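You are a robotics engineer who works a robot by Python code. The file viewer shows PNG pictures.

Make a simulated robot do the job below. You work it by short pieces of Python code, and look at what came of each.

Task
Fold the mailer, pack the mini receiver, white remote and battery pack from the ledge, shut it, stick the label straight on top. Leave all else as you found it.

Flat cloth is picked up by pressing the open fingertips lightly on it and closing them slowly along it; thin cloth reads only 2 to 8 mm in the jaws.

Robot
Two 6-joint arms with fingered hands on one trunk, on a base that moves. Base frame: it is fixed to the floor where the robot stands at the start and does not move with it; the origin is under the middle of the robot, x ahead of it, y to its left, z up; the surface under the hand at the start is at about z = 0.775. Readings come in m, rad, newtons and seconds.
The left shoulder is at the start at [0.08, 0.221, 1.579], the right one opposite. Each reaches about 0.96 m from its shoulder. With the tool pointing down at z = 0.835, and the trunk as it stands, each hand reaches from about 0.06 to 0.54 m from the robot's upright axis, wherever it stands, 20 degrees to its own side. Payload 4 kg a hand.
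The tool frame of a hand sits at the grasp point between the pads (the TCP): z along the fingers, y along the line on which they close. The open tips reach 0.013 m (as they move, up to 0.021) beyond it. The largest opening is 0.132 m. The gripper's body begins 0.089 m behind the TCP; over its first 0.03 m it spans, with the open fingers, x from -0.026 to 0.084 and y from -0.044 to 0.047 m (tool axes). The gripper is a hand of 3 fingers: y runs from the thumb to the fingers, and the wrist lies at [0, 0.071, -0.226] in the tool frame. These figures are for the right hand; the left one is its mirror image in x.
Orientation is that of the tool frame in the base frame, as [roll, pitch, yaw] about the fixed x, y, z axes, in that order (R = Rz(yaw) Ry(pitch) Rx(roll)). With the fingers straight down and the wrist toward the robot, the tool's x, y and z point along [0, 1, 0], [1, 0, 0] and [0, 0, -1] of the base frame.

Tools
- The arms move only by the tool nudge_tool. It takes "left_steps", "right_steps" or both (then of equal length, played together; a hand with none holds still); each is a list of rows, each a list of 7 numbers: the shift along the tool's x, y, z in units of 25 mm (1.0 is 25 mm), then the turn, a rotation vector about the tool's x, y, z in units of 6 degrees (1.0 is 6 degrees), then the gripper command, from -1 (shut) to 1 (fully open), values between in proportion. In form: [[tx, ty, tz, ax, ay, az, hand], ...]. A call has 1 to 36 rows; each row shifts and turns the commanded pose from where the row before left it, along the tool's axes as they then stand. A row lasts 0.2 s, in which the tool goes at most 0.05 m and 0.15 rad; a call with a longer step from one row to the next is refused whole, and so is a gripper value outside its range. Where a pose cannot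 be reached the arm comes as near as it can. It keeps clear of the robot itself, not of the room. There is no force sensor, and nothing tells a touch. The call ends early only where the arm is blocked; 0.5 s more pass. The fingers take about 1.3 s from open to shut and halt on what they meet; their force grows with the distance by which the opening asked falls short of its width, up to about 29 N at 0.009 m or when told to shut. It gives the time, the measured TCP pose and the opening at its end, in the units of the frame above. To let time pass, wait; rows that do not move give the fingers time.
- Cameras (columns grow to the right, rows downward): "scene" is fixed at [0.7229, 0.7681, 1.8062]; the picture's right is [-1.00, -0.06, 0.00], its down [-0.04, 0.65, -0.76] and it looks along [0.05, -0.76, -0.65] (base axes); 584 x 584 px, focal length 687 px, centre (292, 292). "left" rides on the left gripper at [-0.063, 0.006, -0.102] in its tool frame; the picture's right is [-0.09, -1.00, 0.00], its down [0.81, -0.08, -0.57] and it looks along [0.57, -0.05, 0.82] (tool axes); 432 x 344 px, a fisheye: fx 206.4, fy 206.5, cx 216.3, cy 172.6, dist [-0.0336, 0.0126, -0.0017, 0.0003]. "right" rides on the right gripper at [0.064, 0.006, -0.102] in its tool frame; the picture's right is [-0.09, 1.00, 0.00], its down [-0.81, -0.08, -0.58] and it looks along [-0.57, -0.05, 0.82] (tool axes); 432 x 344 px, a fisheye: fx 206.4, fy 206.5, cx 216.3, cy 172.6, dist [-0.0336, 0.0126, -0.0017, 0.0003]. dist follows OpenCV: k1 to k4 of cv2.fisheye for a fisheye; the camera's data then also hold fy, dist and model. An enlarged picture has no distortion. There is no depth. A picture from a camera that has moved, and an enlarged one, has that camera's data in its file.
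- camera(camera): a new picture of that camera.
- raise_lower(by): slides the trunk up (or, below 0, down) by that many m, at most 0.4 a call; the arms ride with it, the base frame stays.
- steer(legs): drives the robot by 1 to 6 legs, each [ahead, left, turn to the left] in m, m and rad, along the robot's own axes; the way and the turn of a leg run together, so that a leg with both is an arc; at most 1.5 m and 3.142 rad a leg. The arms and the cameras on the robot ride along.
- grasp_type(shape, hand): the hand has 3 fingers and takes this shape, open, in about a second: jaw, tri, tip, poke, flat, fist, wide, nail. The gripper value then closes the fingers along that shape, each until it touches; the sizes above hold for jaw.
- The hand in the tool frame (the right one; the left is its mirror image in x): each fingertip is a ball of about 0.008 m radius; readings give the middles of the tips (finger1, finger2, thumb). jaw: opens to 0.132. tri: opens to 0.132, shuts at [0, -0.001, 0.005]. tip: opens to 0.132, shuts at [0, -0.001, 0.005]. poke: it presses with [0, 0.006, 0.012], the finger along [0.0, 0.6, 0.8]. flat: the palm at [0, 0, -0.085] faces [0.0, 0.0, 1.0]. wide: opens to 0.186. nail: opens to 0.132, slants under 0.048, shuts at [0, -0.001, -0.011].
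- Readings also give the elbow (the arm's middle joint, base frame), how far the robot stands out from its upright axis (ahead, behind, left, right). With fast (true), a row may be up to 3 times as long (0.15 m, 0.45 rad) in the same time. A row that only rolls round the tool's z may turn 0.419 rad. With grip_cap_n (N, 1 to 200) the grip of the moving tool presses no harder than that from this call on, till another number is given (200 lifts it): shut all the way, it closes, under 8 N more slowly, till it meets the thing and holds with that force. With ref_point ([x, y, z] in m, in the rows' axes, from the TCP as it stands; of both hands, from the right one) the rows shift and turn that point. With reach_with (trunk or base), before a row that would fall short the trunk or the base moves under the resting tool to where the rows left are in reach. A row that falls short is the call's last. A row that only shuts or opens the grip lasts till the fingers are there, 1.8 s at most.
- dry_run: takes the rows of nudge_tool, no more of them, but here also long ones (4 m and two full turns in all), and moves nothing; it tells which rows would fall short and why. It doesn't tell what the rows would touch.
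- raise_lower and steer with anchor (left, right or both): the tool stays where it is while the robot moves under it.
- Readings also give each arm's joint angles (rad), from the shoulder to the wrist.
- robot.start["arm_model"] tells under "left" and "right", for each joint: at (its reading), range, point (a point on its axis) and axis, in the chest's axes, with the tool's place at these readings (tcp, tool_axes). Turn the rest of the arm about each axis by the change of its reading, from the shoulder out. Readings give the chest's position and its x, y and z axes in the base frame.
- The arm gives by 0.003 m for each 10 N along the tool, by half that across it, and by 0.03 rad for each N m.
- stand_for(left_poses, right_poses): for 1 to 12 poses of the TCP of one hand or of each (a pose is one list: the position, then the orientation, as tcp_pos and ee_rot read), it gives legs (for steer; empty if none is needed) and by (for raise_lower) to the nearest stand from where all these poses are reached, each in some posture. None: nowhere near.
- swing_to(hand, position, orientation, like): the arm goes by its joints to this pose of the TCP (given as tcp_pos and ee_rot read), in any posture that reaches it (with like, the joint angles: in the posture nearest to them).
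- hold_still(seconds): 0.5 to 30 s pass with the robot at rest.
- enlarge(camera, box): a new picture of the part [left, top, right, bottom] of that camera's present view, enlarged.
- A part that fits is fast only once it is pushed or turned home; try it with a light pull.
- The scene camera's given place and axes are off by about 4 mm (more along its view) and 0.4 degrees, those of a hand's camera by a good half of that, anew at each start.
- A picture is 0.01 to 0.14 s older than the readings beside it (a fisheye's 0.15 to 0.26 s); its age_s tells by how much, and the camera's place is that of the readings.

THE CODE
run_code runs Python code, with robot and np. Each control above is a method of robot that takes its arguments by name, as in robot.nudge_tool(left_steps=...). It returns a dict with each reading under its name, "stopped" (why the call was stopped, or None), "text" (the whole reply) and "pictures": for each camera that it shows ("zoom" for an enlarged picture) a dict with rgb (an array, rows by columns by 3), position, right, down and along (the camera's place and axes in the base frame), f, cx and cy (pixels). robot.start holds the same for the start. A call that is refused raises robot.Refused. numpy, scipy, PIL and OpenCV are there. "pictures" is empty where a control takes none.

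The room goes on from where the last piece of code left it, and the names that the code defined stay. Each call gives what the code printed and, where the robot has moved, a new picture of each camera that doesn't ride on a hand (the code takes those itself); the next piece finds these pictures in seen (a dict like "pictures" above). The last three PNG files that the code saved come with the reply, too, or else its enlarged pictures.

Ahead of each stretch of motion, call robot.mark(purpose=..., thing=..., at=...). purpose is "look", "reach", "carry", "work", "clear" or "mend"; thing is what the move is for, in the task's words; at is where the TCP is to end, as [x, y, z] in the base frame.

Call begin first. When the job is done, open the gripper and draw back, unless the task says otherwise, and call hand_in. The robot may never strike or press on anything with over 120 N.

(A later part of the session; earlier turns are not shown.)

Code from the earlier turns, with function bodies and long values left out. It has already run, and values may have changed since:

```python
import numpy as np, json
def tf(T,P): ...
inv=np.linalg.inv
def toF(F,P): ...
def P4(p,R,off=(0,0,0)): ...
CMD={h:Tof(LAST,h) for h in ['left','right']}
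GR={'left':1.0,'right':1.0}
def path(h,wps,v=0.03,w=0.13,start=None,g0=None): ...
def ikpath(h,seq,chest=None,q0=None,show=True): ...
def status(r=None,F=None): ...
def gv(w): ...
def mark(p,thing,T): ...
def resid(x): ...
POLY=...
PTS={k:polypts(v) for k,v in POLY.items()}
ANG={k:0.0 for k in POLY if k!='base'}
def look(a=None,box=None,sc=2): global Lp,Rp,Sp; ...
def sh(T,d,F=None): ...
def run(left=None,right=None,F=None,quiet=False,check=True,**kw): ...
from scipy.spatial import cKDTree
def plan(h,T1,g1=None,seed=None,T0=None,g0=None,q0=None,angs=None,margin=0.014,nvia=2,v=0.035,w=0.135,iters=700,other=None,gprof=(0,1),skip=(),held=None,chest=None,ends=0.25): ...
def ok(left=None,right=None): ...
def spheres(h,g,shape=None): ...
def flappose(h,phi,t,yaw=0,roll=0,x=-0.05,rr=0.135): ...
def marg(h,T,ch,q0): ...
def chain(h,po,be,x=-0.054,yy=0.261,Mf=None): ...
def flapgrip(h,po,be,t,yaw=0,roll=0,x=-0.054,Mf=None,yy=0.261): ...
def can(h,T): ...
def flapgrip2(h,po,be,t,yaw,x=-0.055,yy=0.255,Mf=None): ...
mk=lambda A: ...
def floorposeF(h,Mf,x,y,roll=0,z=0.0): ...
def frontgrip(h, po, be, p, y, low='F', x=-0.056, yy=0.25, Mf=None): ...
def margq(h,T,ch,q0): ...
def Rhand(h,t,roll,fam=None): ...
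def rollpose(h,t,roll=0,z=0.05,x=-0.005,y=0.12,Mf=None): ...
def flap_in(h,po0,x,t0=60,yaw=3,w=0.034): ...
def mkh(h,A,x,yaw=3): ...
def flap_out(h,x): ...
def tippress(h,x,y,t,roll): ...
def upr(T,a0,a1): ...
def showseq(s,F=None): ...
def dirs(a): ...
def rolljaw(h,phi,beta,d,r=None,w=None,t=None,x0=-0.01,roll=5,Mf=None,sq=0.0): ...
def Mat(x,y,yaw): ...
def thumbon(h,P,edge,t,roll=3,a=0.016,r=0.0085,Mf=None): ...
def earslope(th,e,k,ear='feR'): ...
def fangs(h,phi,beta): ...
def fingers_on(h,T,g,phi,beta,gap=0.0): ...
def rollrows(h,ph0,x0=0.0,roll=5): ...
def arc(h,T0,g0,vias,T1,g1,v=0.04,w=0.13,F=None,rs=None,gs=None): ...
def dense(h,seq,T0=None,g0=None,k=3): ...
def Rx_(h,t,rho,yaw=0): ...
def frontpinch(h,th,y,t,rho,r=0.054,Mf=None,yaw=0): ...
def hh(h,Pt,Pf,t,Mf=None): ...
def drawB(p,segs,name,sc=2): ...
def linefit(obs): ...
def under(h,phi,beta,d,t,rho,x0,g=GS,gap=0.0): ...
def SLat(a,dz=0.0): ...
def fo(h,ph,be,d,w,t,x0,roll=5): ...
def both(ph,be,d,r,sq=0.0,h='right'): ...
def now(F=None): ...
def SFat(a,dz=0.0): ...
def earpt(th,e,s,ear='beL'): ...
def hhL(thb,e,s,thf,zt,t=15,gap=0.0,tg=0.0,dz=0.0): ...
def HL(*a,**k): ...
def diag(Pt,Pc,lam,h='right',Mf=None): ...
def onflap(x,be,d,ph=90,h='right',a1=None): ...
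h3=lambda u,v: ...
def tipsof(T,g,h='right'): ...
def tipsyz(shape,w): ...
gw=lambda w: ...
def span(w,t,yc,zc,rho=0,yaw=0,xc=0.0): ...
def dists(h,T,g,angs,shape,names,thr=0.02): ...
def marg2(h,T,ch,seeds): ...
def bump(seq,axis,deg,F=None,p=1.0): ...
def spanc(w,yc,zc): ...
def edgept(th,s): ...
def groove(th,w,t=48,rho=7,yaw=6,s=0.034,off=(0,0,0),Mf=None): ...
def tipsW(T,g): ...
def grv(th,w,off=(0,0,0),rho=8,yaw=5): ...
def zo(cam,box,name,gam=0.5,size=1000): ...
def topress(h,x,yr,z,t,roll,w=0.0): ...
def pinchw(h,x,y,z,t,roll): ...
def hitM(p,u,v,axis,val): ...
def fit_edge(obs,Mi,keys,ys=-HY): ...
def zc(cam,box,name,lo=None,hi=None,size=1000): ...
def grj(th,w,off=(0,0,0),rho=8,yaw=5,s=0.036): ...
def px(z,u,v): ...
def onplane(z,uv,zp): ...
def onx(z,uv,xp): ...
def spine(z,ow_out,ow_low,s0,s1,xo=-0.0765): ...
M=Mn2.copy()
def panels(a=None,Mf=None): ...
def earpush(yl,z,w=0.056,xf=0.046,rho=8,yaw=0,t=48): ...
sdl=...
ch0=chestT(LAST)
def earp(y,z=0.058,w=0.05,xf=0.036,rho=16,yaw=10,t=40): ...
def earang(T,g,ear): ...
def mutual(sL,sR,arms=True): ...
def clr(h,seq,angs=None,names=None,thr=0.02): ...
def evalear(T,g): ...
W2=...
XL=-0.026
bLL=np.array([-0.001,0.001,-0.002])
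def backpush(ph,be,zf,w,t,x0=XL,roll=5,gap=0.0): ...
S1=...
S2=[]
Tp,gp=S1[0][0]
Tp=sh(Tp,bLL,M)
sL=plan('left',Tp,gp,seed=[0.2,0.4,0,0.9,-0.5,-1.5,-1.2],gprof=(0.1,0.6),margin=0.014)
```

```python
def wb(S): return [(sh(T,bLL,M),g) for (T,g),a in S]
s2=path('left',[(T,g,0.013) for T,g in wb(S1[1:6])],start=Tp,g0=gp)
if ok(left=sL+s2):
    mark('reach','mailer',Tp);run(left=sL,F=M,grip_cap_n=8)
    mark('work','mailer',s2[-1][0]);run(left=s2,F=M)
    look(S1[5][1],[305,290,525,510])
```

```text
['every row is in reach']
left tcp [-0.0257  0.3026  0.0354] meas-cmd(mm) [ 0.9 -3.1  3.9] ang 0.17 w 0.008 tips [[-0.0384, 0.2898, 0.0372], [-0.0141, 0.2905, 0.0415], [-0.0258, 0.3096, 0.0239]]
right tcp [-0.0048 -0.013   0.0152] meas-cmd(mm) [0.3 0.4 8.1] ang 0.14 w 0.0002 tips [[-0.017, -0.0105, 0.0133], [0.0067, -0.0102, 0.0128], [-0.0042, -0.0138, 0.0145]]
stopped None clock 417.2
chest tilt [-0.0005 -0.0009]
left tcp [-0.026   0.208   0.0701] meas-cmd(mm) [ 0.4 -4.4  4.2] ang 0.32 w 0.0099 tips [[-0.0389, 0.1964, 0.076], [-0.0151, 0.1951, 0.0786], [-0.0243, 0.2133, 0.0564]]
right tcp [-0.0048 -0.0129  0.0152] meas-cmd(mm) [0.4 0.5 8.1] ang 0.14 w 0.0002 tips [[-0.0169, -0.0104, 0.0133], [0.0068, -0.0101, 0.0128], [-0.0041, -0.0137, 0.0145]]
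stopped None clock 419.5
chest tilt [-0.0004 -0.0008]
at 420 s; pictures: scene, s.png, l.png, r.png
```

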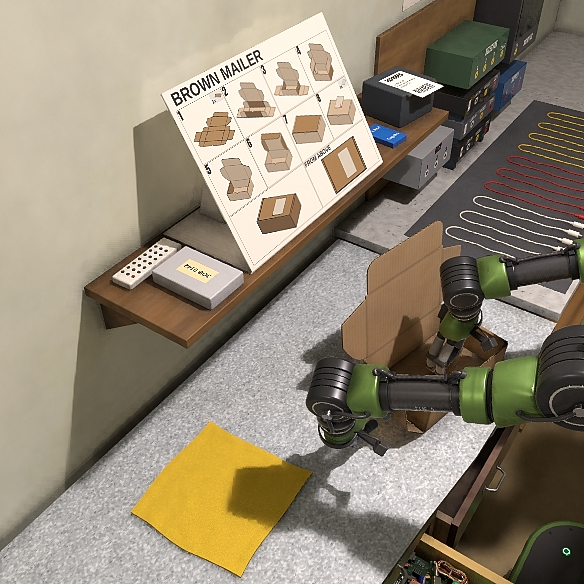

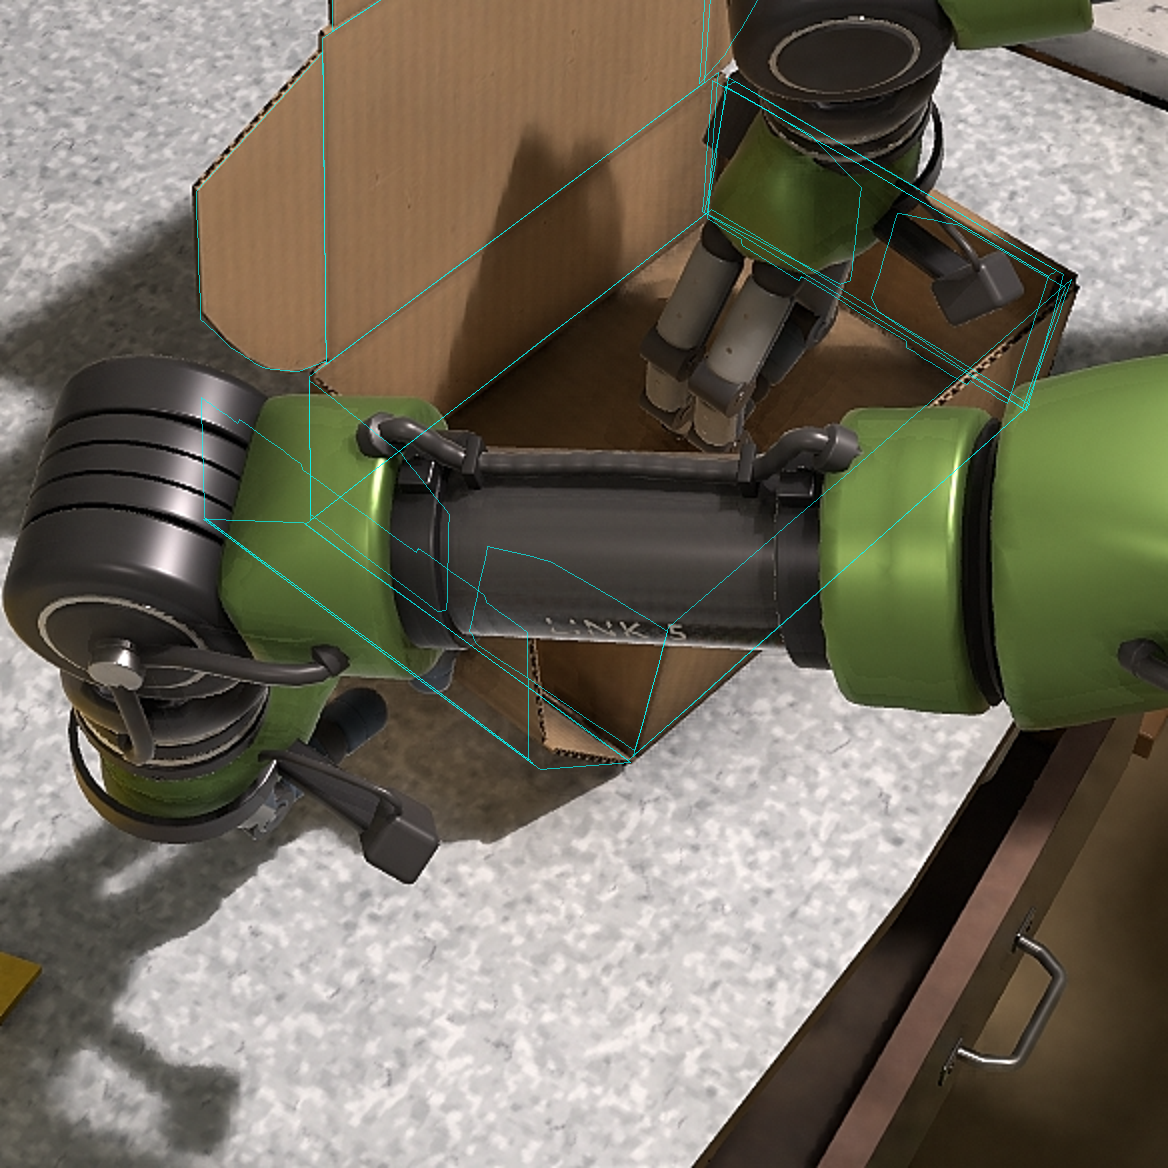

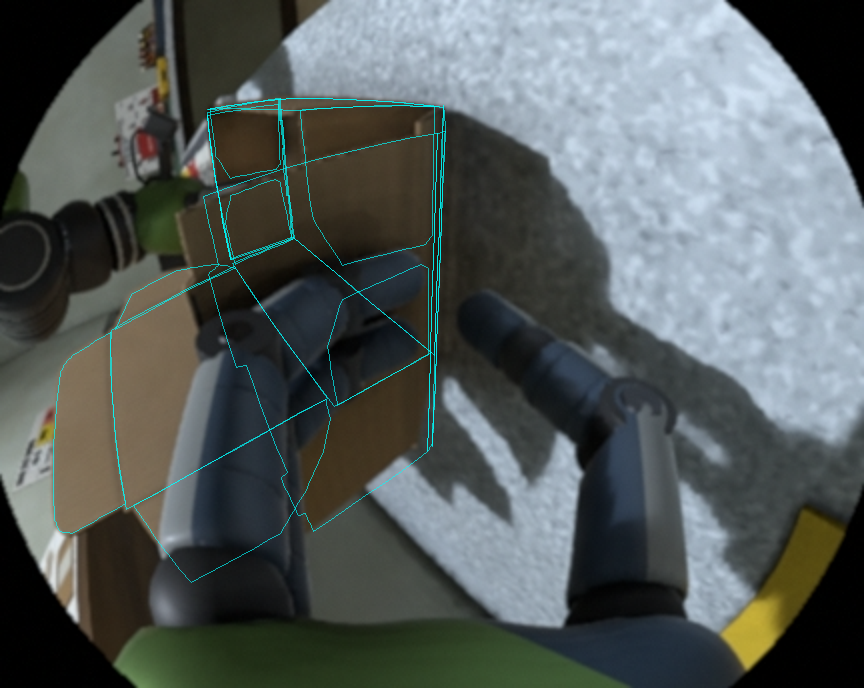

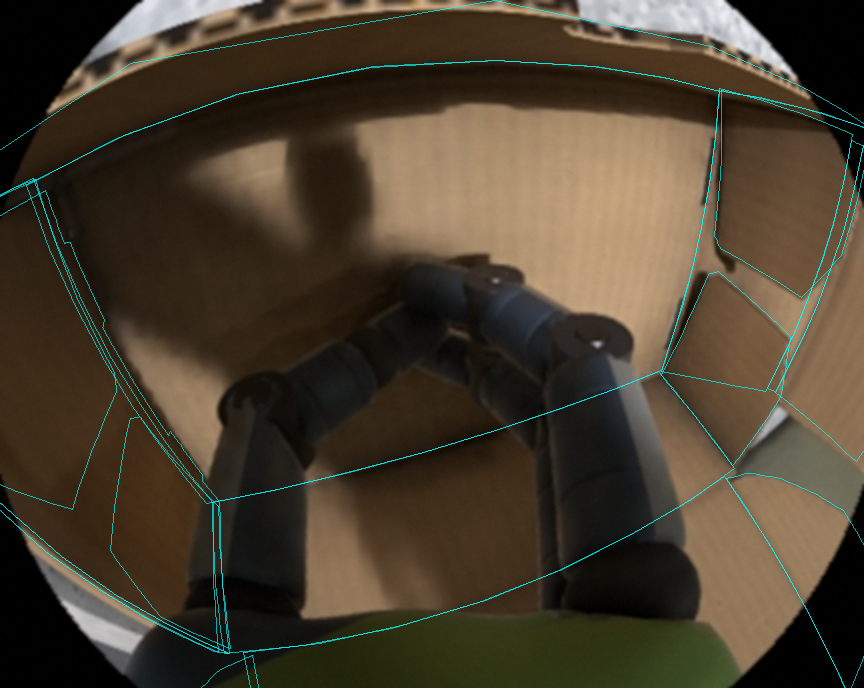

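```python
s2=path('left',[(T,g,0.009) for T,g in wb(S1[6:10])])
if ok(left=s2):
    mark('work','mailer',s2[-1][0]);run(left=s2,F=M)
    look(S1[9][1],[305,290,525,510])
```

```text
['every row is in reach']
left tcp [-0.0242  0.1386  0.0901] meas-cmd(mm) [ 1.2 -2.5  3.1] ang 0.50 w 0.0361 tips [[-0.0369, 0.1187, 0.1078], [-0.0138, 0.1196, 0.1092], [-0.0218, 0.1505, 0.0656]]
right tcp [-0.0048 -0.0129  0.0152] meas-cmd(mm) [0.4 0.5 8.1] ang 0.14 w 0.0002 tips [[-0.0169, -0.0104, 0.0133], [0.0068, -0.0101, 0.0128], [-0.0041, -0.0137, 0.0145]]
stopped None clock 422.4
chest tilt [-0.0005 -0.0007]
at 423 s; pictures: scene, s.png, l.png, r.png
```

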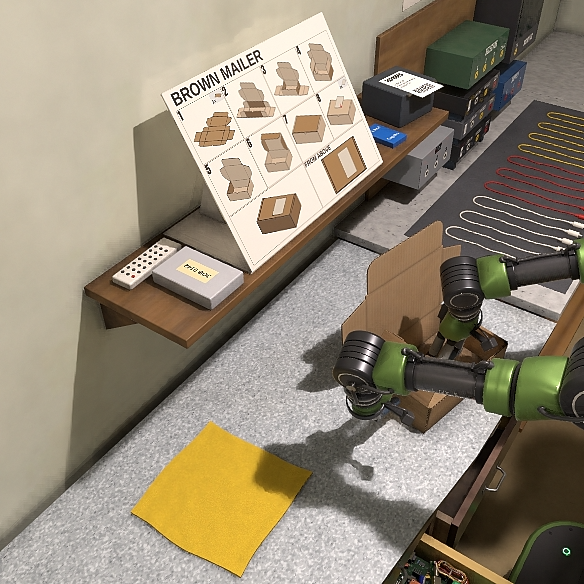

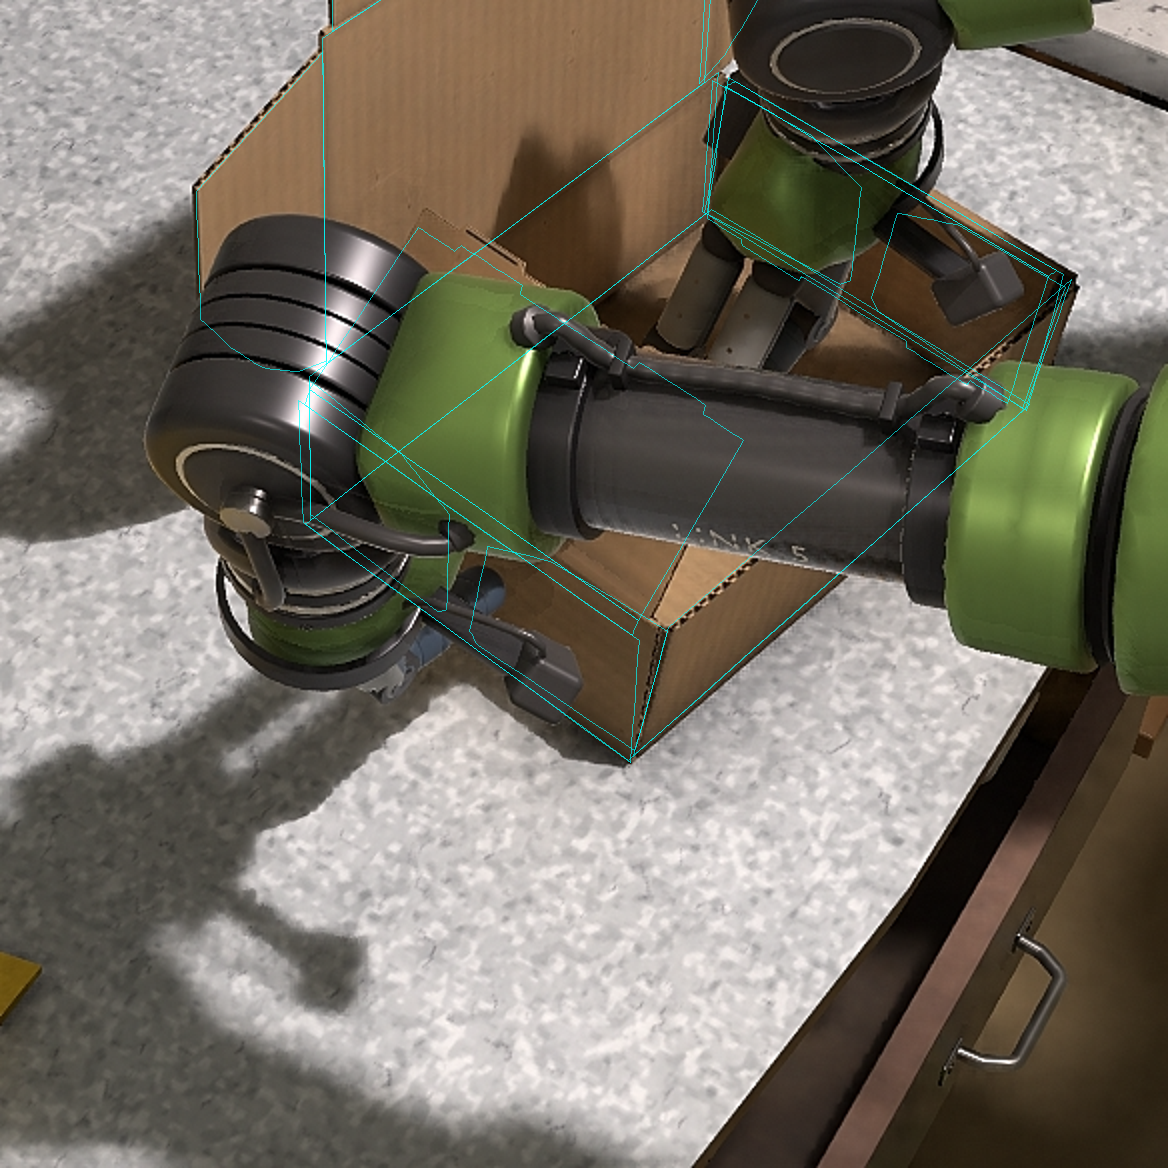

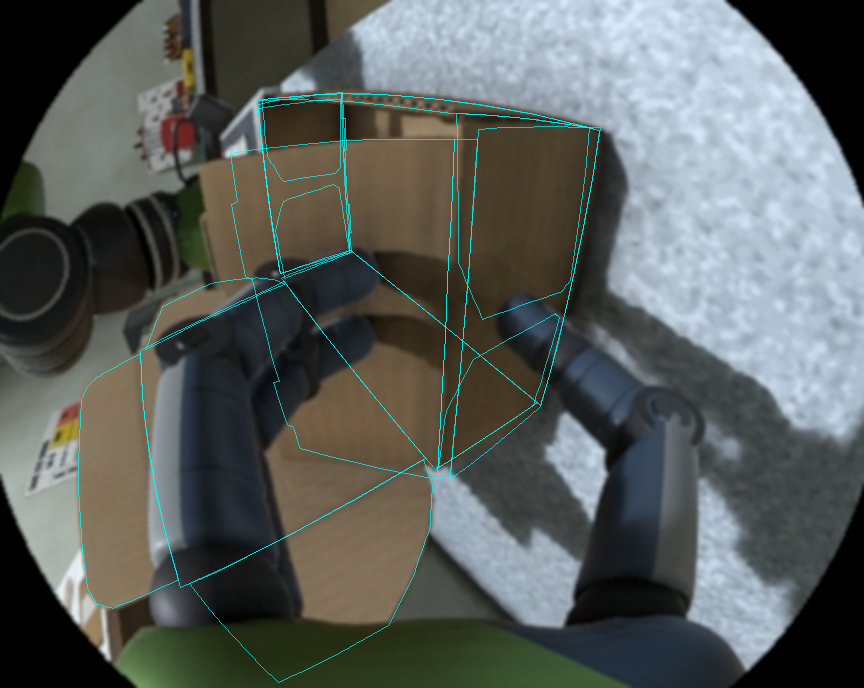

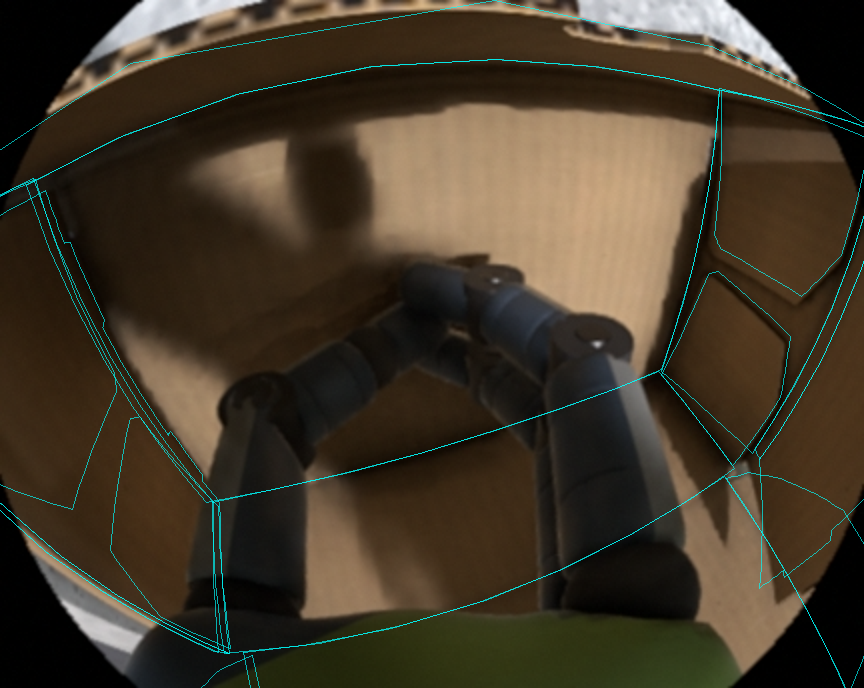

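```python
s2=path('left',[(T,g,0.008) for T,g in wb(S2[:4])],w=0.11)
print(len(s2),mutual(s2,[(CMD['right'],-1)]))
if ok(left=s2):
    mark('work','mailer',s2[-1][0]);run(left=s2,F=M)
    look(S2[3][1],[305,290,525,510])
```

```text
9 [94, 88, 82, 75, 67, 61, 55, 52, 35]
['every row is in reach']
left tcp [-0.0237  0.1058  0.065 ] meas-cmd(mm) [ 2.6 -1.9  5. ] ang 0.37 w 0.0475 tips [[-0.0364, 0.0758, 0.0725], [-0.0123, 0.0784, 0.0741], [-0.0223, 0.1342, 0.0494]]
right tcp [-0.0047 -0.013   0.0152] meas-cmd(mm) [0.4 0.4 8.1] ang 0.06 w 0.0002 tips [[-0.0168, -0.0105, 0.0132], [0.0068, -0.0102, 0.0128], [-0.0041, -0.0138, 0.0145]]
stopped None clock 424.9
chest tilt [ 0.0002 -0.001 ]
at 425 s; pictures: scene, s.png, l.png, r.png
```

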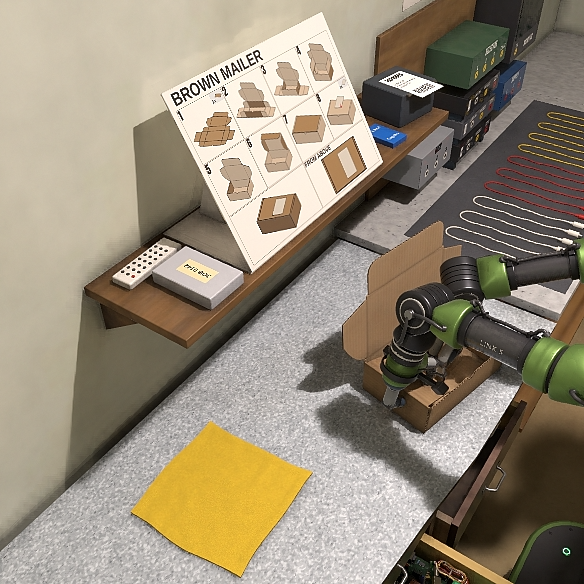

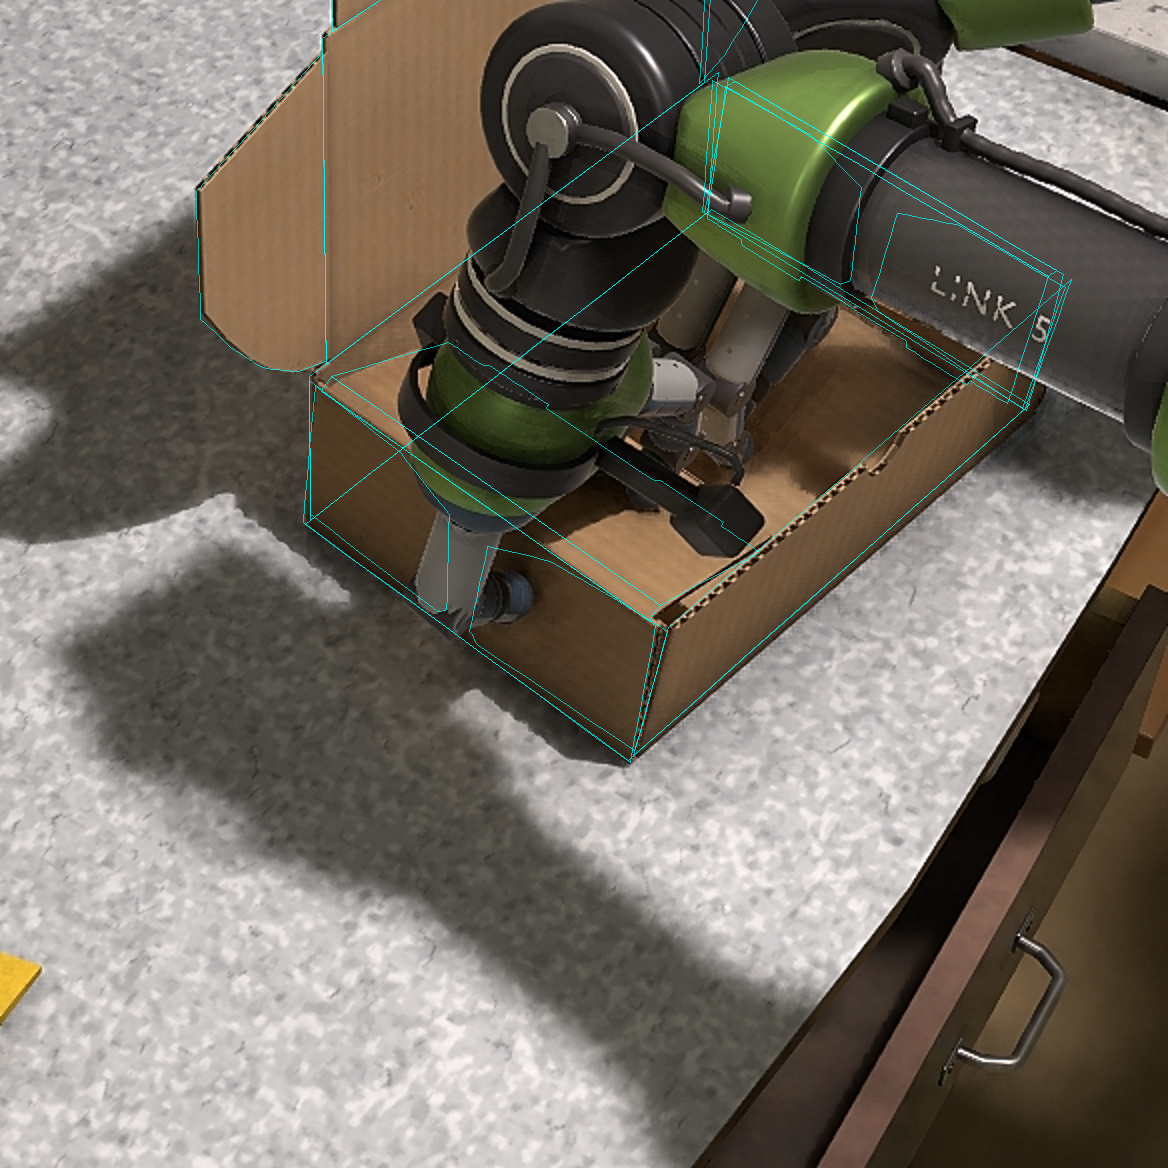

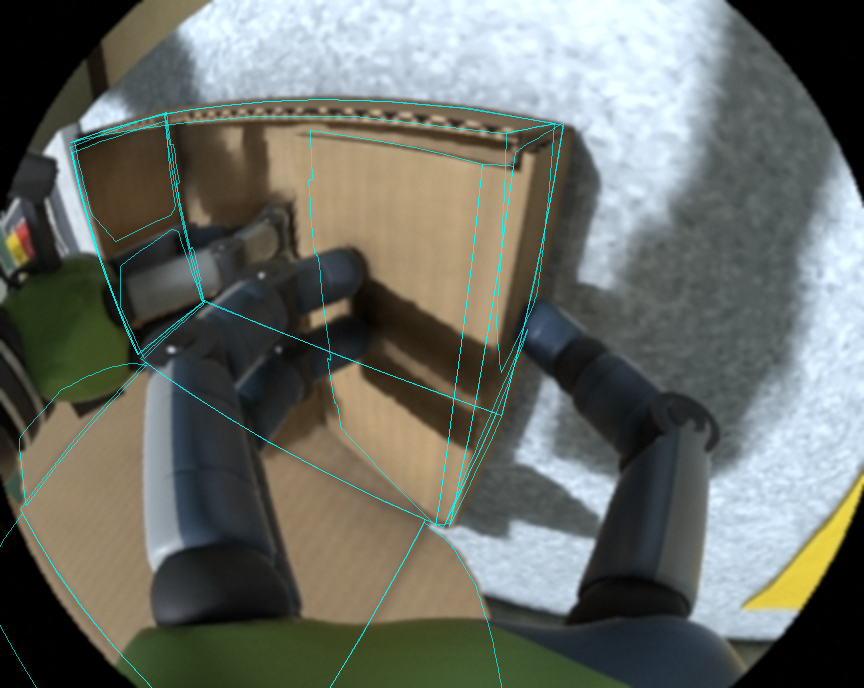

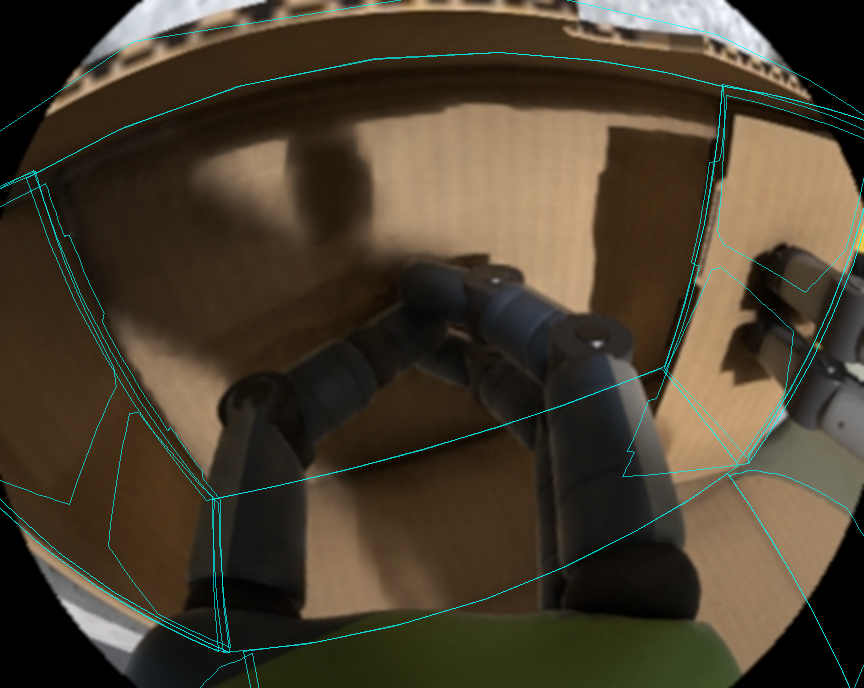

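```python
import inspect
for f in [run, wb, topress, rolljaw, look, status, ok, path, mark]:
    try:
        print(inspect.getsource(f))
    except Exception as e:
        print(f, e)
status(F=M)
print(len(S2))
for s in S2:
    print(type(s), [np.round(x,3) if not hasattr(x,'shape') or x.shape!=(4,4) else np.round((inv(M)@x)[:3,3],4) for x in s] if isinstance(s,(tuple,list)) else s)
```

```text
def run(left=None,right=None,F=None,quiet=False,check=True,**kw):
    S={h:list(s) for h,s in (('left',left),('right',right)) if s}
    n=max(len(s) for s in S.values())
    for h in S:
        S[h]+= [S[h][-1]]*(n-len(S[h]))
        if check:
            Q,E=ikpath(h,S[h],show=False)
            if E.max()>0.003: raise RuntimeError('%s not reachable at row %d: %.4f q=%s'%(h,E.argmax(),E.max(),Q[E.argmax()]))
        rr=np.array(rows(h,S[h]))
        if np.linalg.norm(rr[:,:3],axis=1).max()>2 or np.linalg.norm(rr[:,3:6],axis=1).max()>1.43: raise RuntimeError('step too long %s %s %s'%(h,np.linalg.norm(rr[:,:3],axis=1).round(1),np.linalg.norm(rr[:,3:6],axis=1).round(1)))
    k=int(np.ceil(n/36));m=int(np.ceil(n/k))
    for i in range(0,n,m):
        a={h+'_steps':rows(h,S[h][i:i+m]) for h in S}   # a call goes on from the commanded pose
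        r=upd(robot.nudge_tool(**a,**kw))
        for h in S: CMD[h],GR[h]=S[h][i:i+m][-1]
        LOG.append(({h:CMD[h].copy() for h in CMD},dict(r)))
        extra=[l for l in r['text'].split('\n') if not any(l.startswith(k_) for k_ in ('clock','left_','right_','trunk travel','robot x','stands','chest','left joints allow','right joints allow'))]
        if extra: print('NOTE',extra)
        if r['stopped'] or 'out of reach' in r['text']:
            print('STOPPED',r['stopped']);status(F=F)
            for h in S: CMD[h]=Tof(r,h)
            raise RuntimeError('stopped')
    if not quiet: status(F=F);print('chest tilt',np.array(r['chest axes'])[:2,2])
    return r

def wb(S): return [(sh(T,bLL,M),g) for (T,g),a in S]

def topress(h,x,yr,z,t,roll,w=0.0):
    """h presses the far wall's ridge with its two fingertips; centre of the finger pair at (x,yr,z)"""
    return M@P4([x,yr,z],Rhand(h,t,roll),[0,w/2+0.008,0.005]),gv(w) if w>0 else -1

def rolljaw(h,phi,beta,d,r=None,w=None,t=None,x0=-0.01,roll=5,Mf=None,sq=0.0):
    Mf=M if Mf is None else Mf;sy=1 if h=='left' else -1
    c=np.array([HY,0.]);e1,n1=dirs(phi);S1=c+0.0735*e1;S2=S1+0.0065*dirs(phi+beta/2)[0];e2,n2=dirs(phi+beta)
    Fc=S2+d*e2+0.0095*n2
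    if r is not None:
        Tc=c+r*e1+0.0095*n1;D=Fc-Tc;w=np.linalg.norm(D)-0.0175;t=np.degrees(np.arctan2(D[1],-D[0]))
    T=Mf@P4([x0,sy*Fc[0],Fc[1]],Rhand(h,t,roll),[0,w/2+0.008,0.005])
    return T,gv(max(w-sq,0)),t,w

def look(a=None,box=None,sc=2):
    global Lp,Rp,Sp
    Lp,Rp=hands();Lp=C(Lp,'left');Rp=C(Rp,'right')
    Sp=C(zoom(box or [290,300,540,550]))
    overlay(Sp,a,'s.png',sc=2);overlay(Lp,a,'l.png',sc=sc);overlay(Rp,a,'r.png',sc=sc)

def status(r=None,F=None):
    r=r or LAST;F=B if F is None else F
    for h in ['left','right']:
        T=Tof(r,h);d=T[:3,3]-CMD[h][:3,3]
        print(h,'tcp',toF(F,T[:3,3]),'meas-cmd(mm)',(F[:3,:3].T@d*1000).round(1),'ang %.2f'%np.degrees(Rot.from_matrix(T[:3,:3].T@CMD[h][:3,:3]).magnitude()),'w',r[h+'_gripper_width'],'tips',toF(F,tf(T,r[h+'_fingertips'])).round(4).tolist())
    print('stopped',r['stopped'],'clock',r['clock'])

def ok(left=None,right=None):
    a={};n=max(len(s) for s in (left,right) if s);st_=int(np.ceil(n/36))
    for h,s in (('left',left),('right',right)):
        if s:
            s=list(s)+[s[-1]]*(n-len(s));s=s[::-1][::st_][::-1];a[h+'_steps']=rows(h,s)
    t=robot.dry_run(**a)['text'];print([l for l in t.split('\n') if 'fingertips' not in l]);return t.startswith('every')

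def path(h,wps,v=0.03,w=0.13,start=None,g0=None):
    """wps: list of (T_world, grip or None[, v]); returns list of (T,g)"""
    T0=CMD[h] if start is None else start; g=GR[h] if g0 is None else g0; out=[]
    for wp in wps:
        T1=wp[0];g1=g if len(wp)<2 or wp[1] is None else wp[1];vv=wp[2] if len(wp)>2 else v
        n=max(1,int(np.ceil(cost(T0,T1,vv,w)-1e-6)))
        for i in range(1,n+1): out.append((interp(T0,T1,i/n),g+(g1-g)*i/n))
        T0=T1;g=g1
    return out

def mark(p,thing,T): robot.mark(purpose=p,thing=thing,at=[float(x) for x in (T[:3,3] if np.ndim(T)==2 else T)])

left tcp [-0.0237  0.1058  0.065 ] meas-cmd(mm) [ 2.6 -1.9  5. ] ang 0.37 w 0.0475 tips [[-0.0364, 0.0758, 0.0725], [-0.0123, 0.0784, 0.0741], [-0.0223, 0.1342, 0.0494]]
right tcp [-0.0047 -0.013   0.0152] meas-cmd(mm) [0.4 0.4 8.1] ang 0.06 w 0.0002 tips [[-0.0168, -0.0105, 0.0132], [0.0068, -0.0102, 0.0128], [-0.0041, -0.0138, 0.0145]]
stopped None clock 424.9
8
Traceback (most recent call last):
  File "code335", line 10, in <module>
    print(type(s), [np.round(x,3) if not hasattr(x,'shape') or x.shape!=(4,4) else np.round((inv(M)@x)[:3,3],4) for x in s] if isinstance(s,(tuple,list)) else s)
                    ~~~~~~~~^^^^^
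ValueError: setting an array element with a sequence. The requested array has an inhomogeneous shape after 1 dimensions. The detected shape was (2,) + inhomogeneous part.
at 425 s; pictures: none, as the robot has not moved
```

```python
for (T,g),a in S2:
    Tm=inv(M)@T
    print(np.round(Tm[:3,3],4),round(g,3),round(gw(g),4),np.round(Tm[:3,2],3),a)
print(bLL,XL)
print(ANG)
look(None,[305,290,525,510])
```

```text
[-0.0242  0.123   0.0832] -0.38 -5.0903 [ 0.05  -0.823 -0.566] {'outL': 88, 'spL': 30.0, 'inL': 30.0}
[-0.0245  0.1142  0.0806] -0.32 -4.4448 [ 0.063 -0.686 -0.725] {'outL': 90, 'spL': 37.0, 'inL': 37.0}
[-0.0249  0.1088  0.0732] -0.283 -4.0437 [ 0.073 -0.542 -0.837] {'outL': 90, 'spL': 46.0, 'inL': 46.0}
[-0.0253  0.1067  0.062 ] -0.309 -4.325 [ 0.079 -0.415 -0.906] {'outL': 90, 'spL': 56.0, 'inL': 56.0}
[-0.0256  0.1091  0.0485] -0.427 -5.5958 [ 0.082 -0.344 -0.935] {'outL': 90, 'spL': 67.5, 'inL': 67.5}
[-0.0258  0.1149  0.0381] -0.621 -7.6766 [ 0.082 -0.336 -0.938] {'outL': 90, 'spL': 79.0, 'inL': 79.0}
[-0.0259  0.1196  0.0348] -0.764 -9.2139 [ 0.082 -0.353 -0.932] {'outL': 90, 'spL': 86.0, 'inL': 86.0}
[-0.026   0.1222  0.034 ] -0.855 -10.1982 [ 0.082 -0.333 -0.939] {'outL': 90, 'spL': 90.0, 'inL': 90.0}
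[-0.001  0.001 -0.002] -0.026
{'front': 86.7, 'back': 85, 'lid': -0.5, 'tuck': 0.0, 'feL': 85, 'beL': 85, 'outL': 12, 'spL': 5.3, 'inL': 5.3, 'dustL': 0.0, 'feR': 90, 'beR': 90, 'outR': 90, 'spR': 78, 'inR': 102, 'dustR': 0.0}
at 425 s; pictures: s.png, l.png, r.png
```

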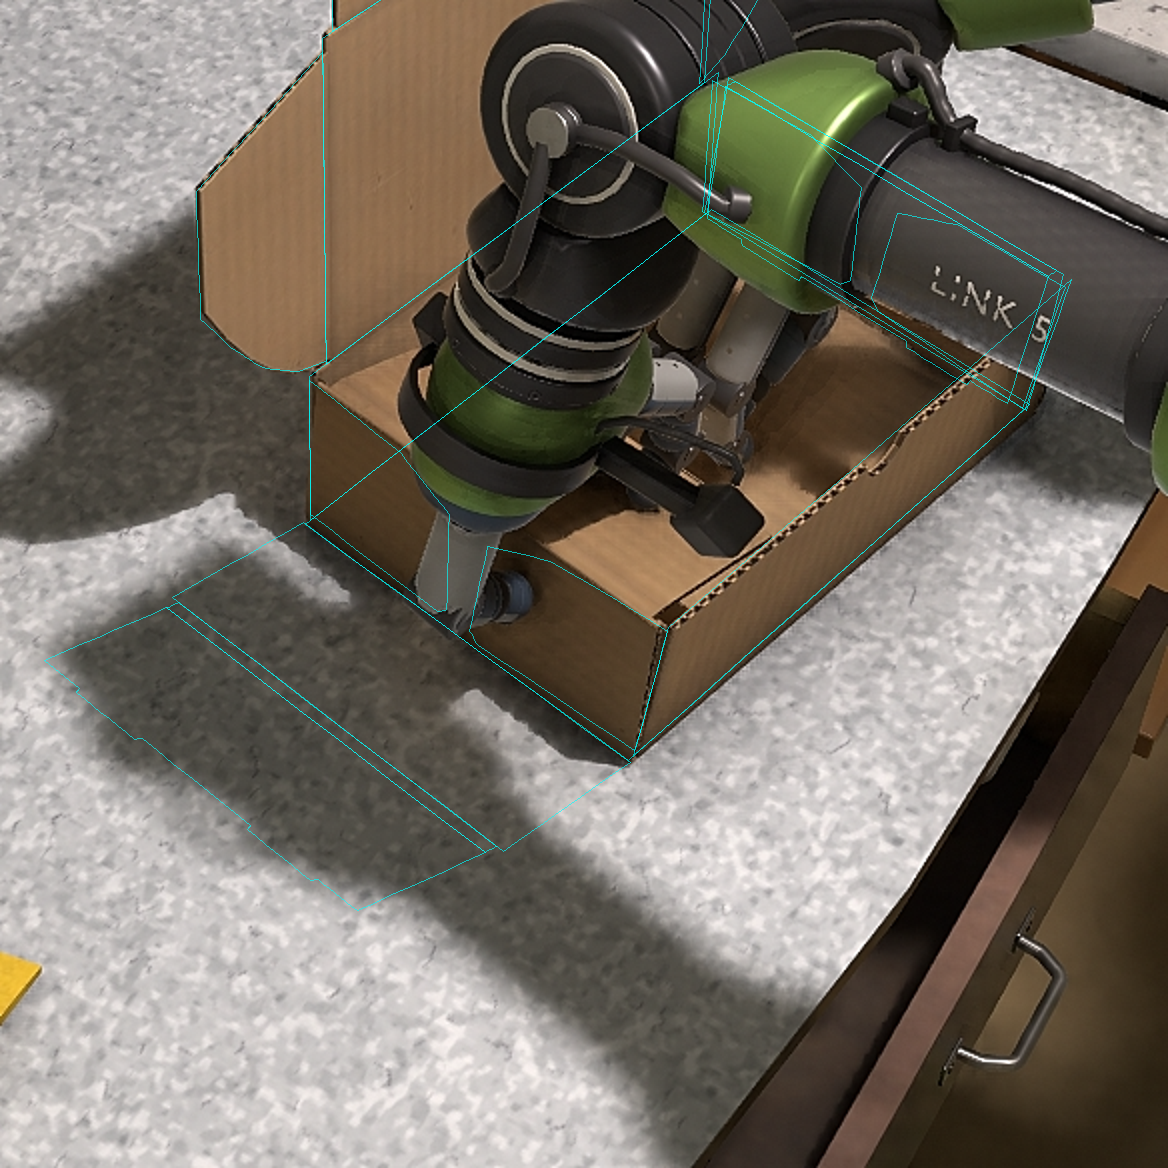

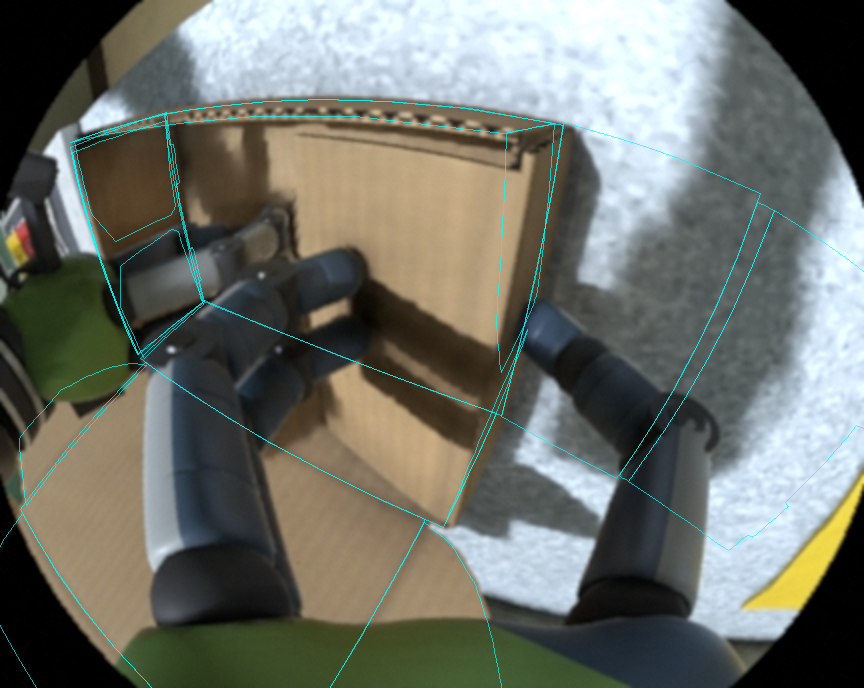

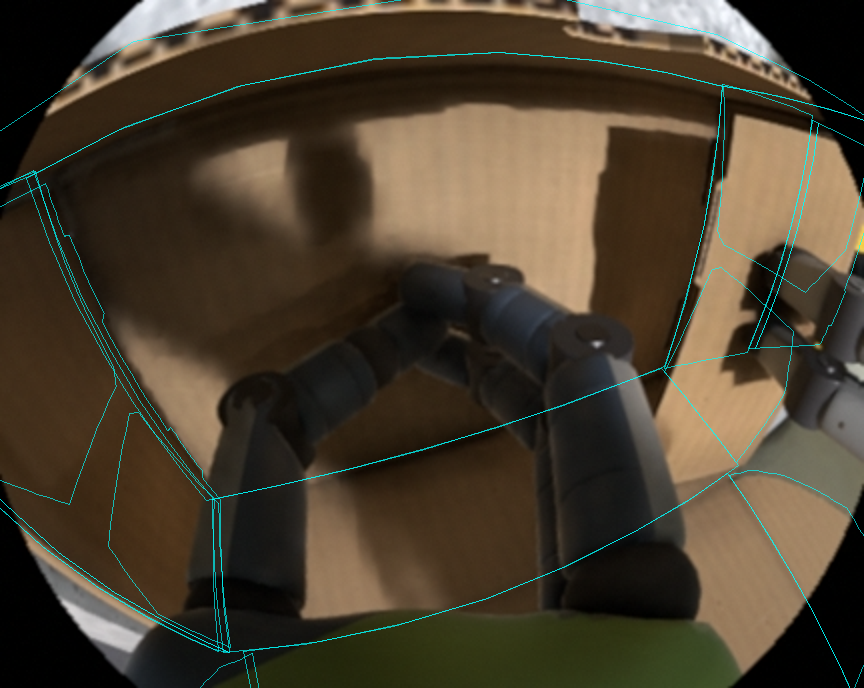

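```python
W=wb(S2[4:])
seq=path('left',[(W[0][0],W[0][1],0.008),(W[1][0],W[1][1],0.006)])
print(len(seq),[round(g,2) for T,g in seq])
mark('work','left side wall of the mailer',W[-1][0])
r=run(left=seq,F=M,grip_cap_n=8)
ANG.update(outL=90,spL=79,inL=79,feL=90,beL=90)
look(None,[305,290,525,510])
```

```text
4 [np.float64(-0.37), np.float64(-0.43), np.float64(-0.52), np.float64(-0.62)]
left tcp [-0.0258  0.1098  0.0404] meas-cmd(mm) [ 1.  -6.2  4.3] ang 0.18 w 0.04 tips [[-0.0381, 0.0814, 0.0454], [-0.0145, 0.0829, 0.0463], [-0.0248, 0.134, 0.0287]]
right tcp [-0.0048 -0.0131  0.0152] meas-cmd(mm) [0.3 0.3 8.1] ang 0.28 w 0.0002 tips [[-0.0169, -0.0105, 0.0133], [0.0068, -0.0102, 0.0128], [-0.0041, -0.0139, 0.0145]]
stopped None clock 426.3
chest tilt [-0.0001 -0.0004]
at 427 s; pictures: scene, s.png, l.png, r.png
```

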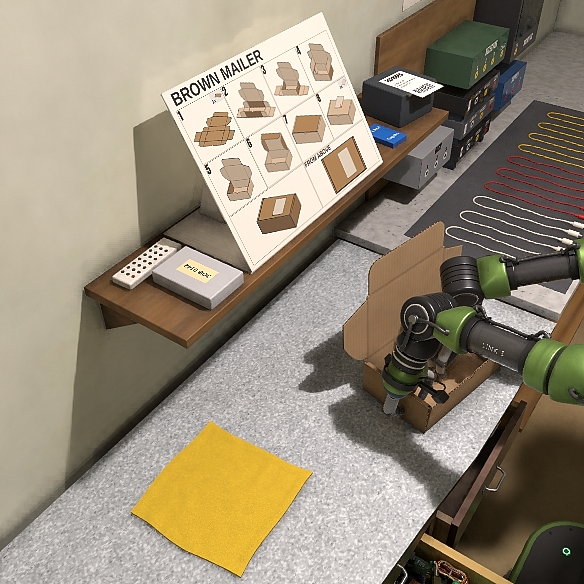

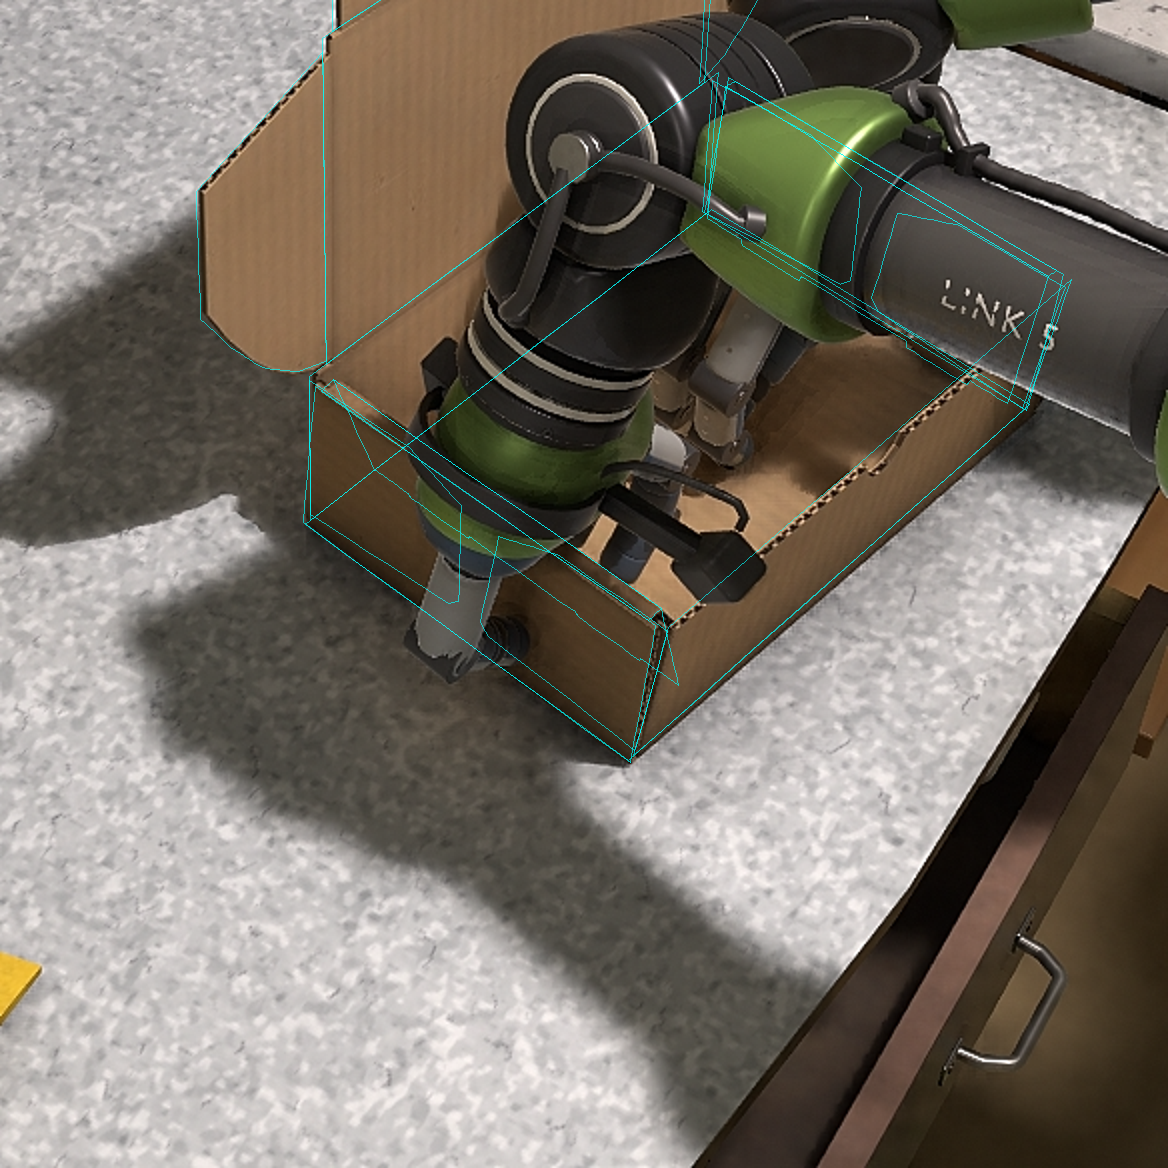

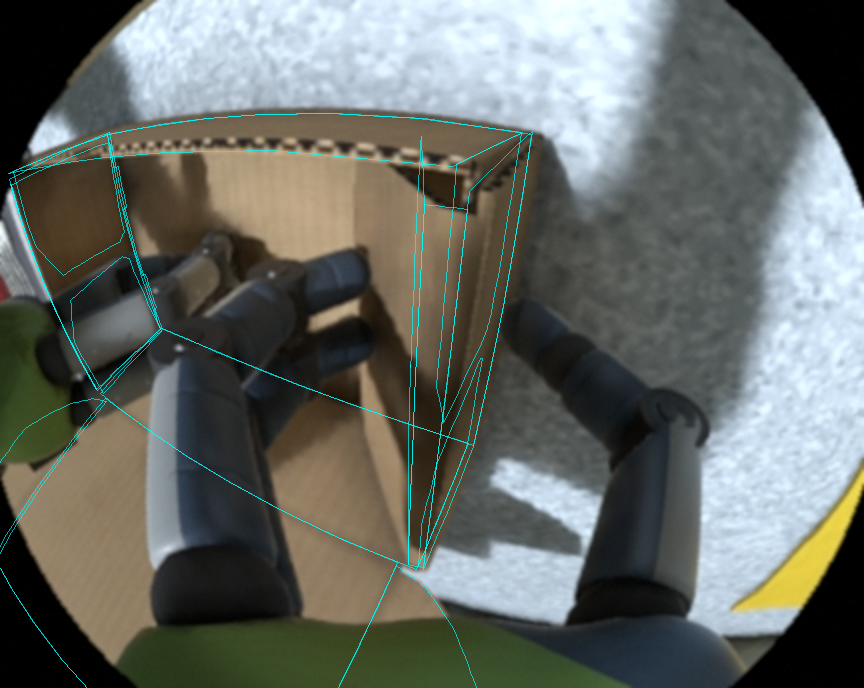

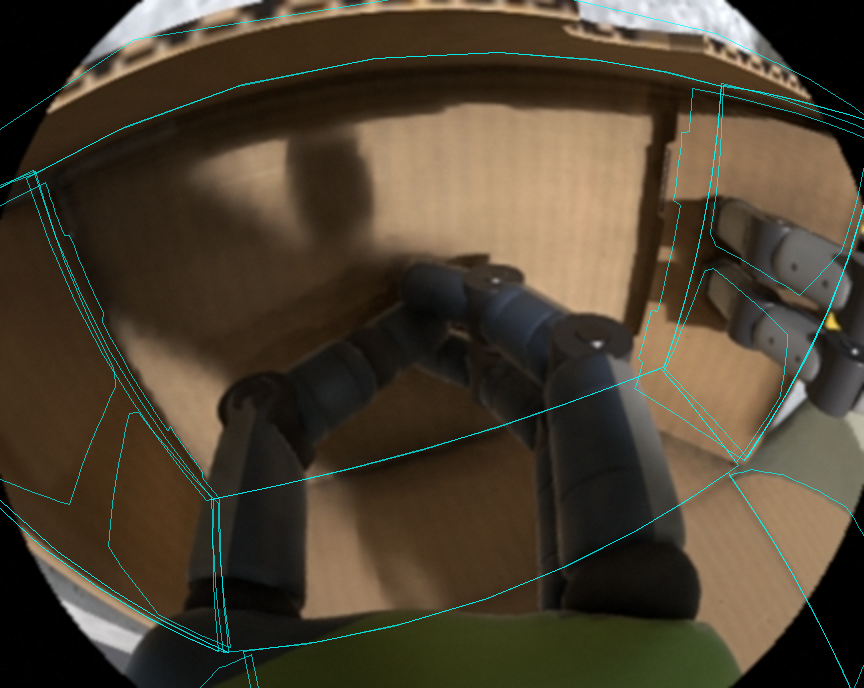

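```python
T1=sh(CMD['left'],[0,0.001,-0.002],M)
seq=path('left',[(T1,gv(0.024),0.0008)])
print(len(seq))
r=run(left=seq,F=M,grip_cap_n=13)
look(None,[305,290,525,510])
```

```text
3
left tcp [-0.0252  0.1149  0.0365] meas-cmd(mm) [ 1.6 -2.1  2.4] ang 0.37 w 0.0301 tips [[-0.0374, 0.0959, 0.0388], [-0.0137, 0.096, 0.0401], [-0.0241, 0.1333, 0.0277]]
right tcp [-0.0047 -0.013   0.0152] meas-cmd(mm) [0.4 0.4 8.1] ang 0.12 w 0.0002 tips [[-0.0168, -0.0105, 0.0132], [0.0068, -0.0102, 0.0128], [-0.0041, -0.0138, 0.0145]]
stopped None clock 428.0
chest tilt [-0.0006 -0.0011]
at 428 s; pictures: scene, s.png, l.png, r.png
```

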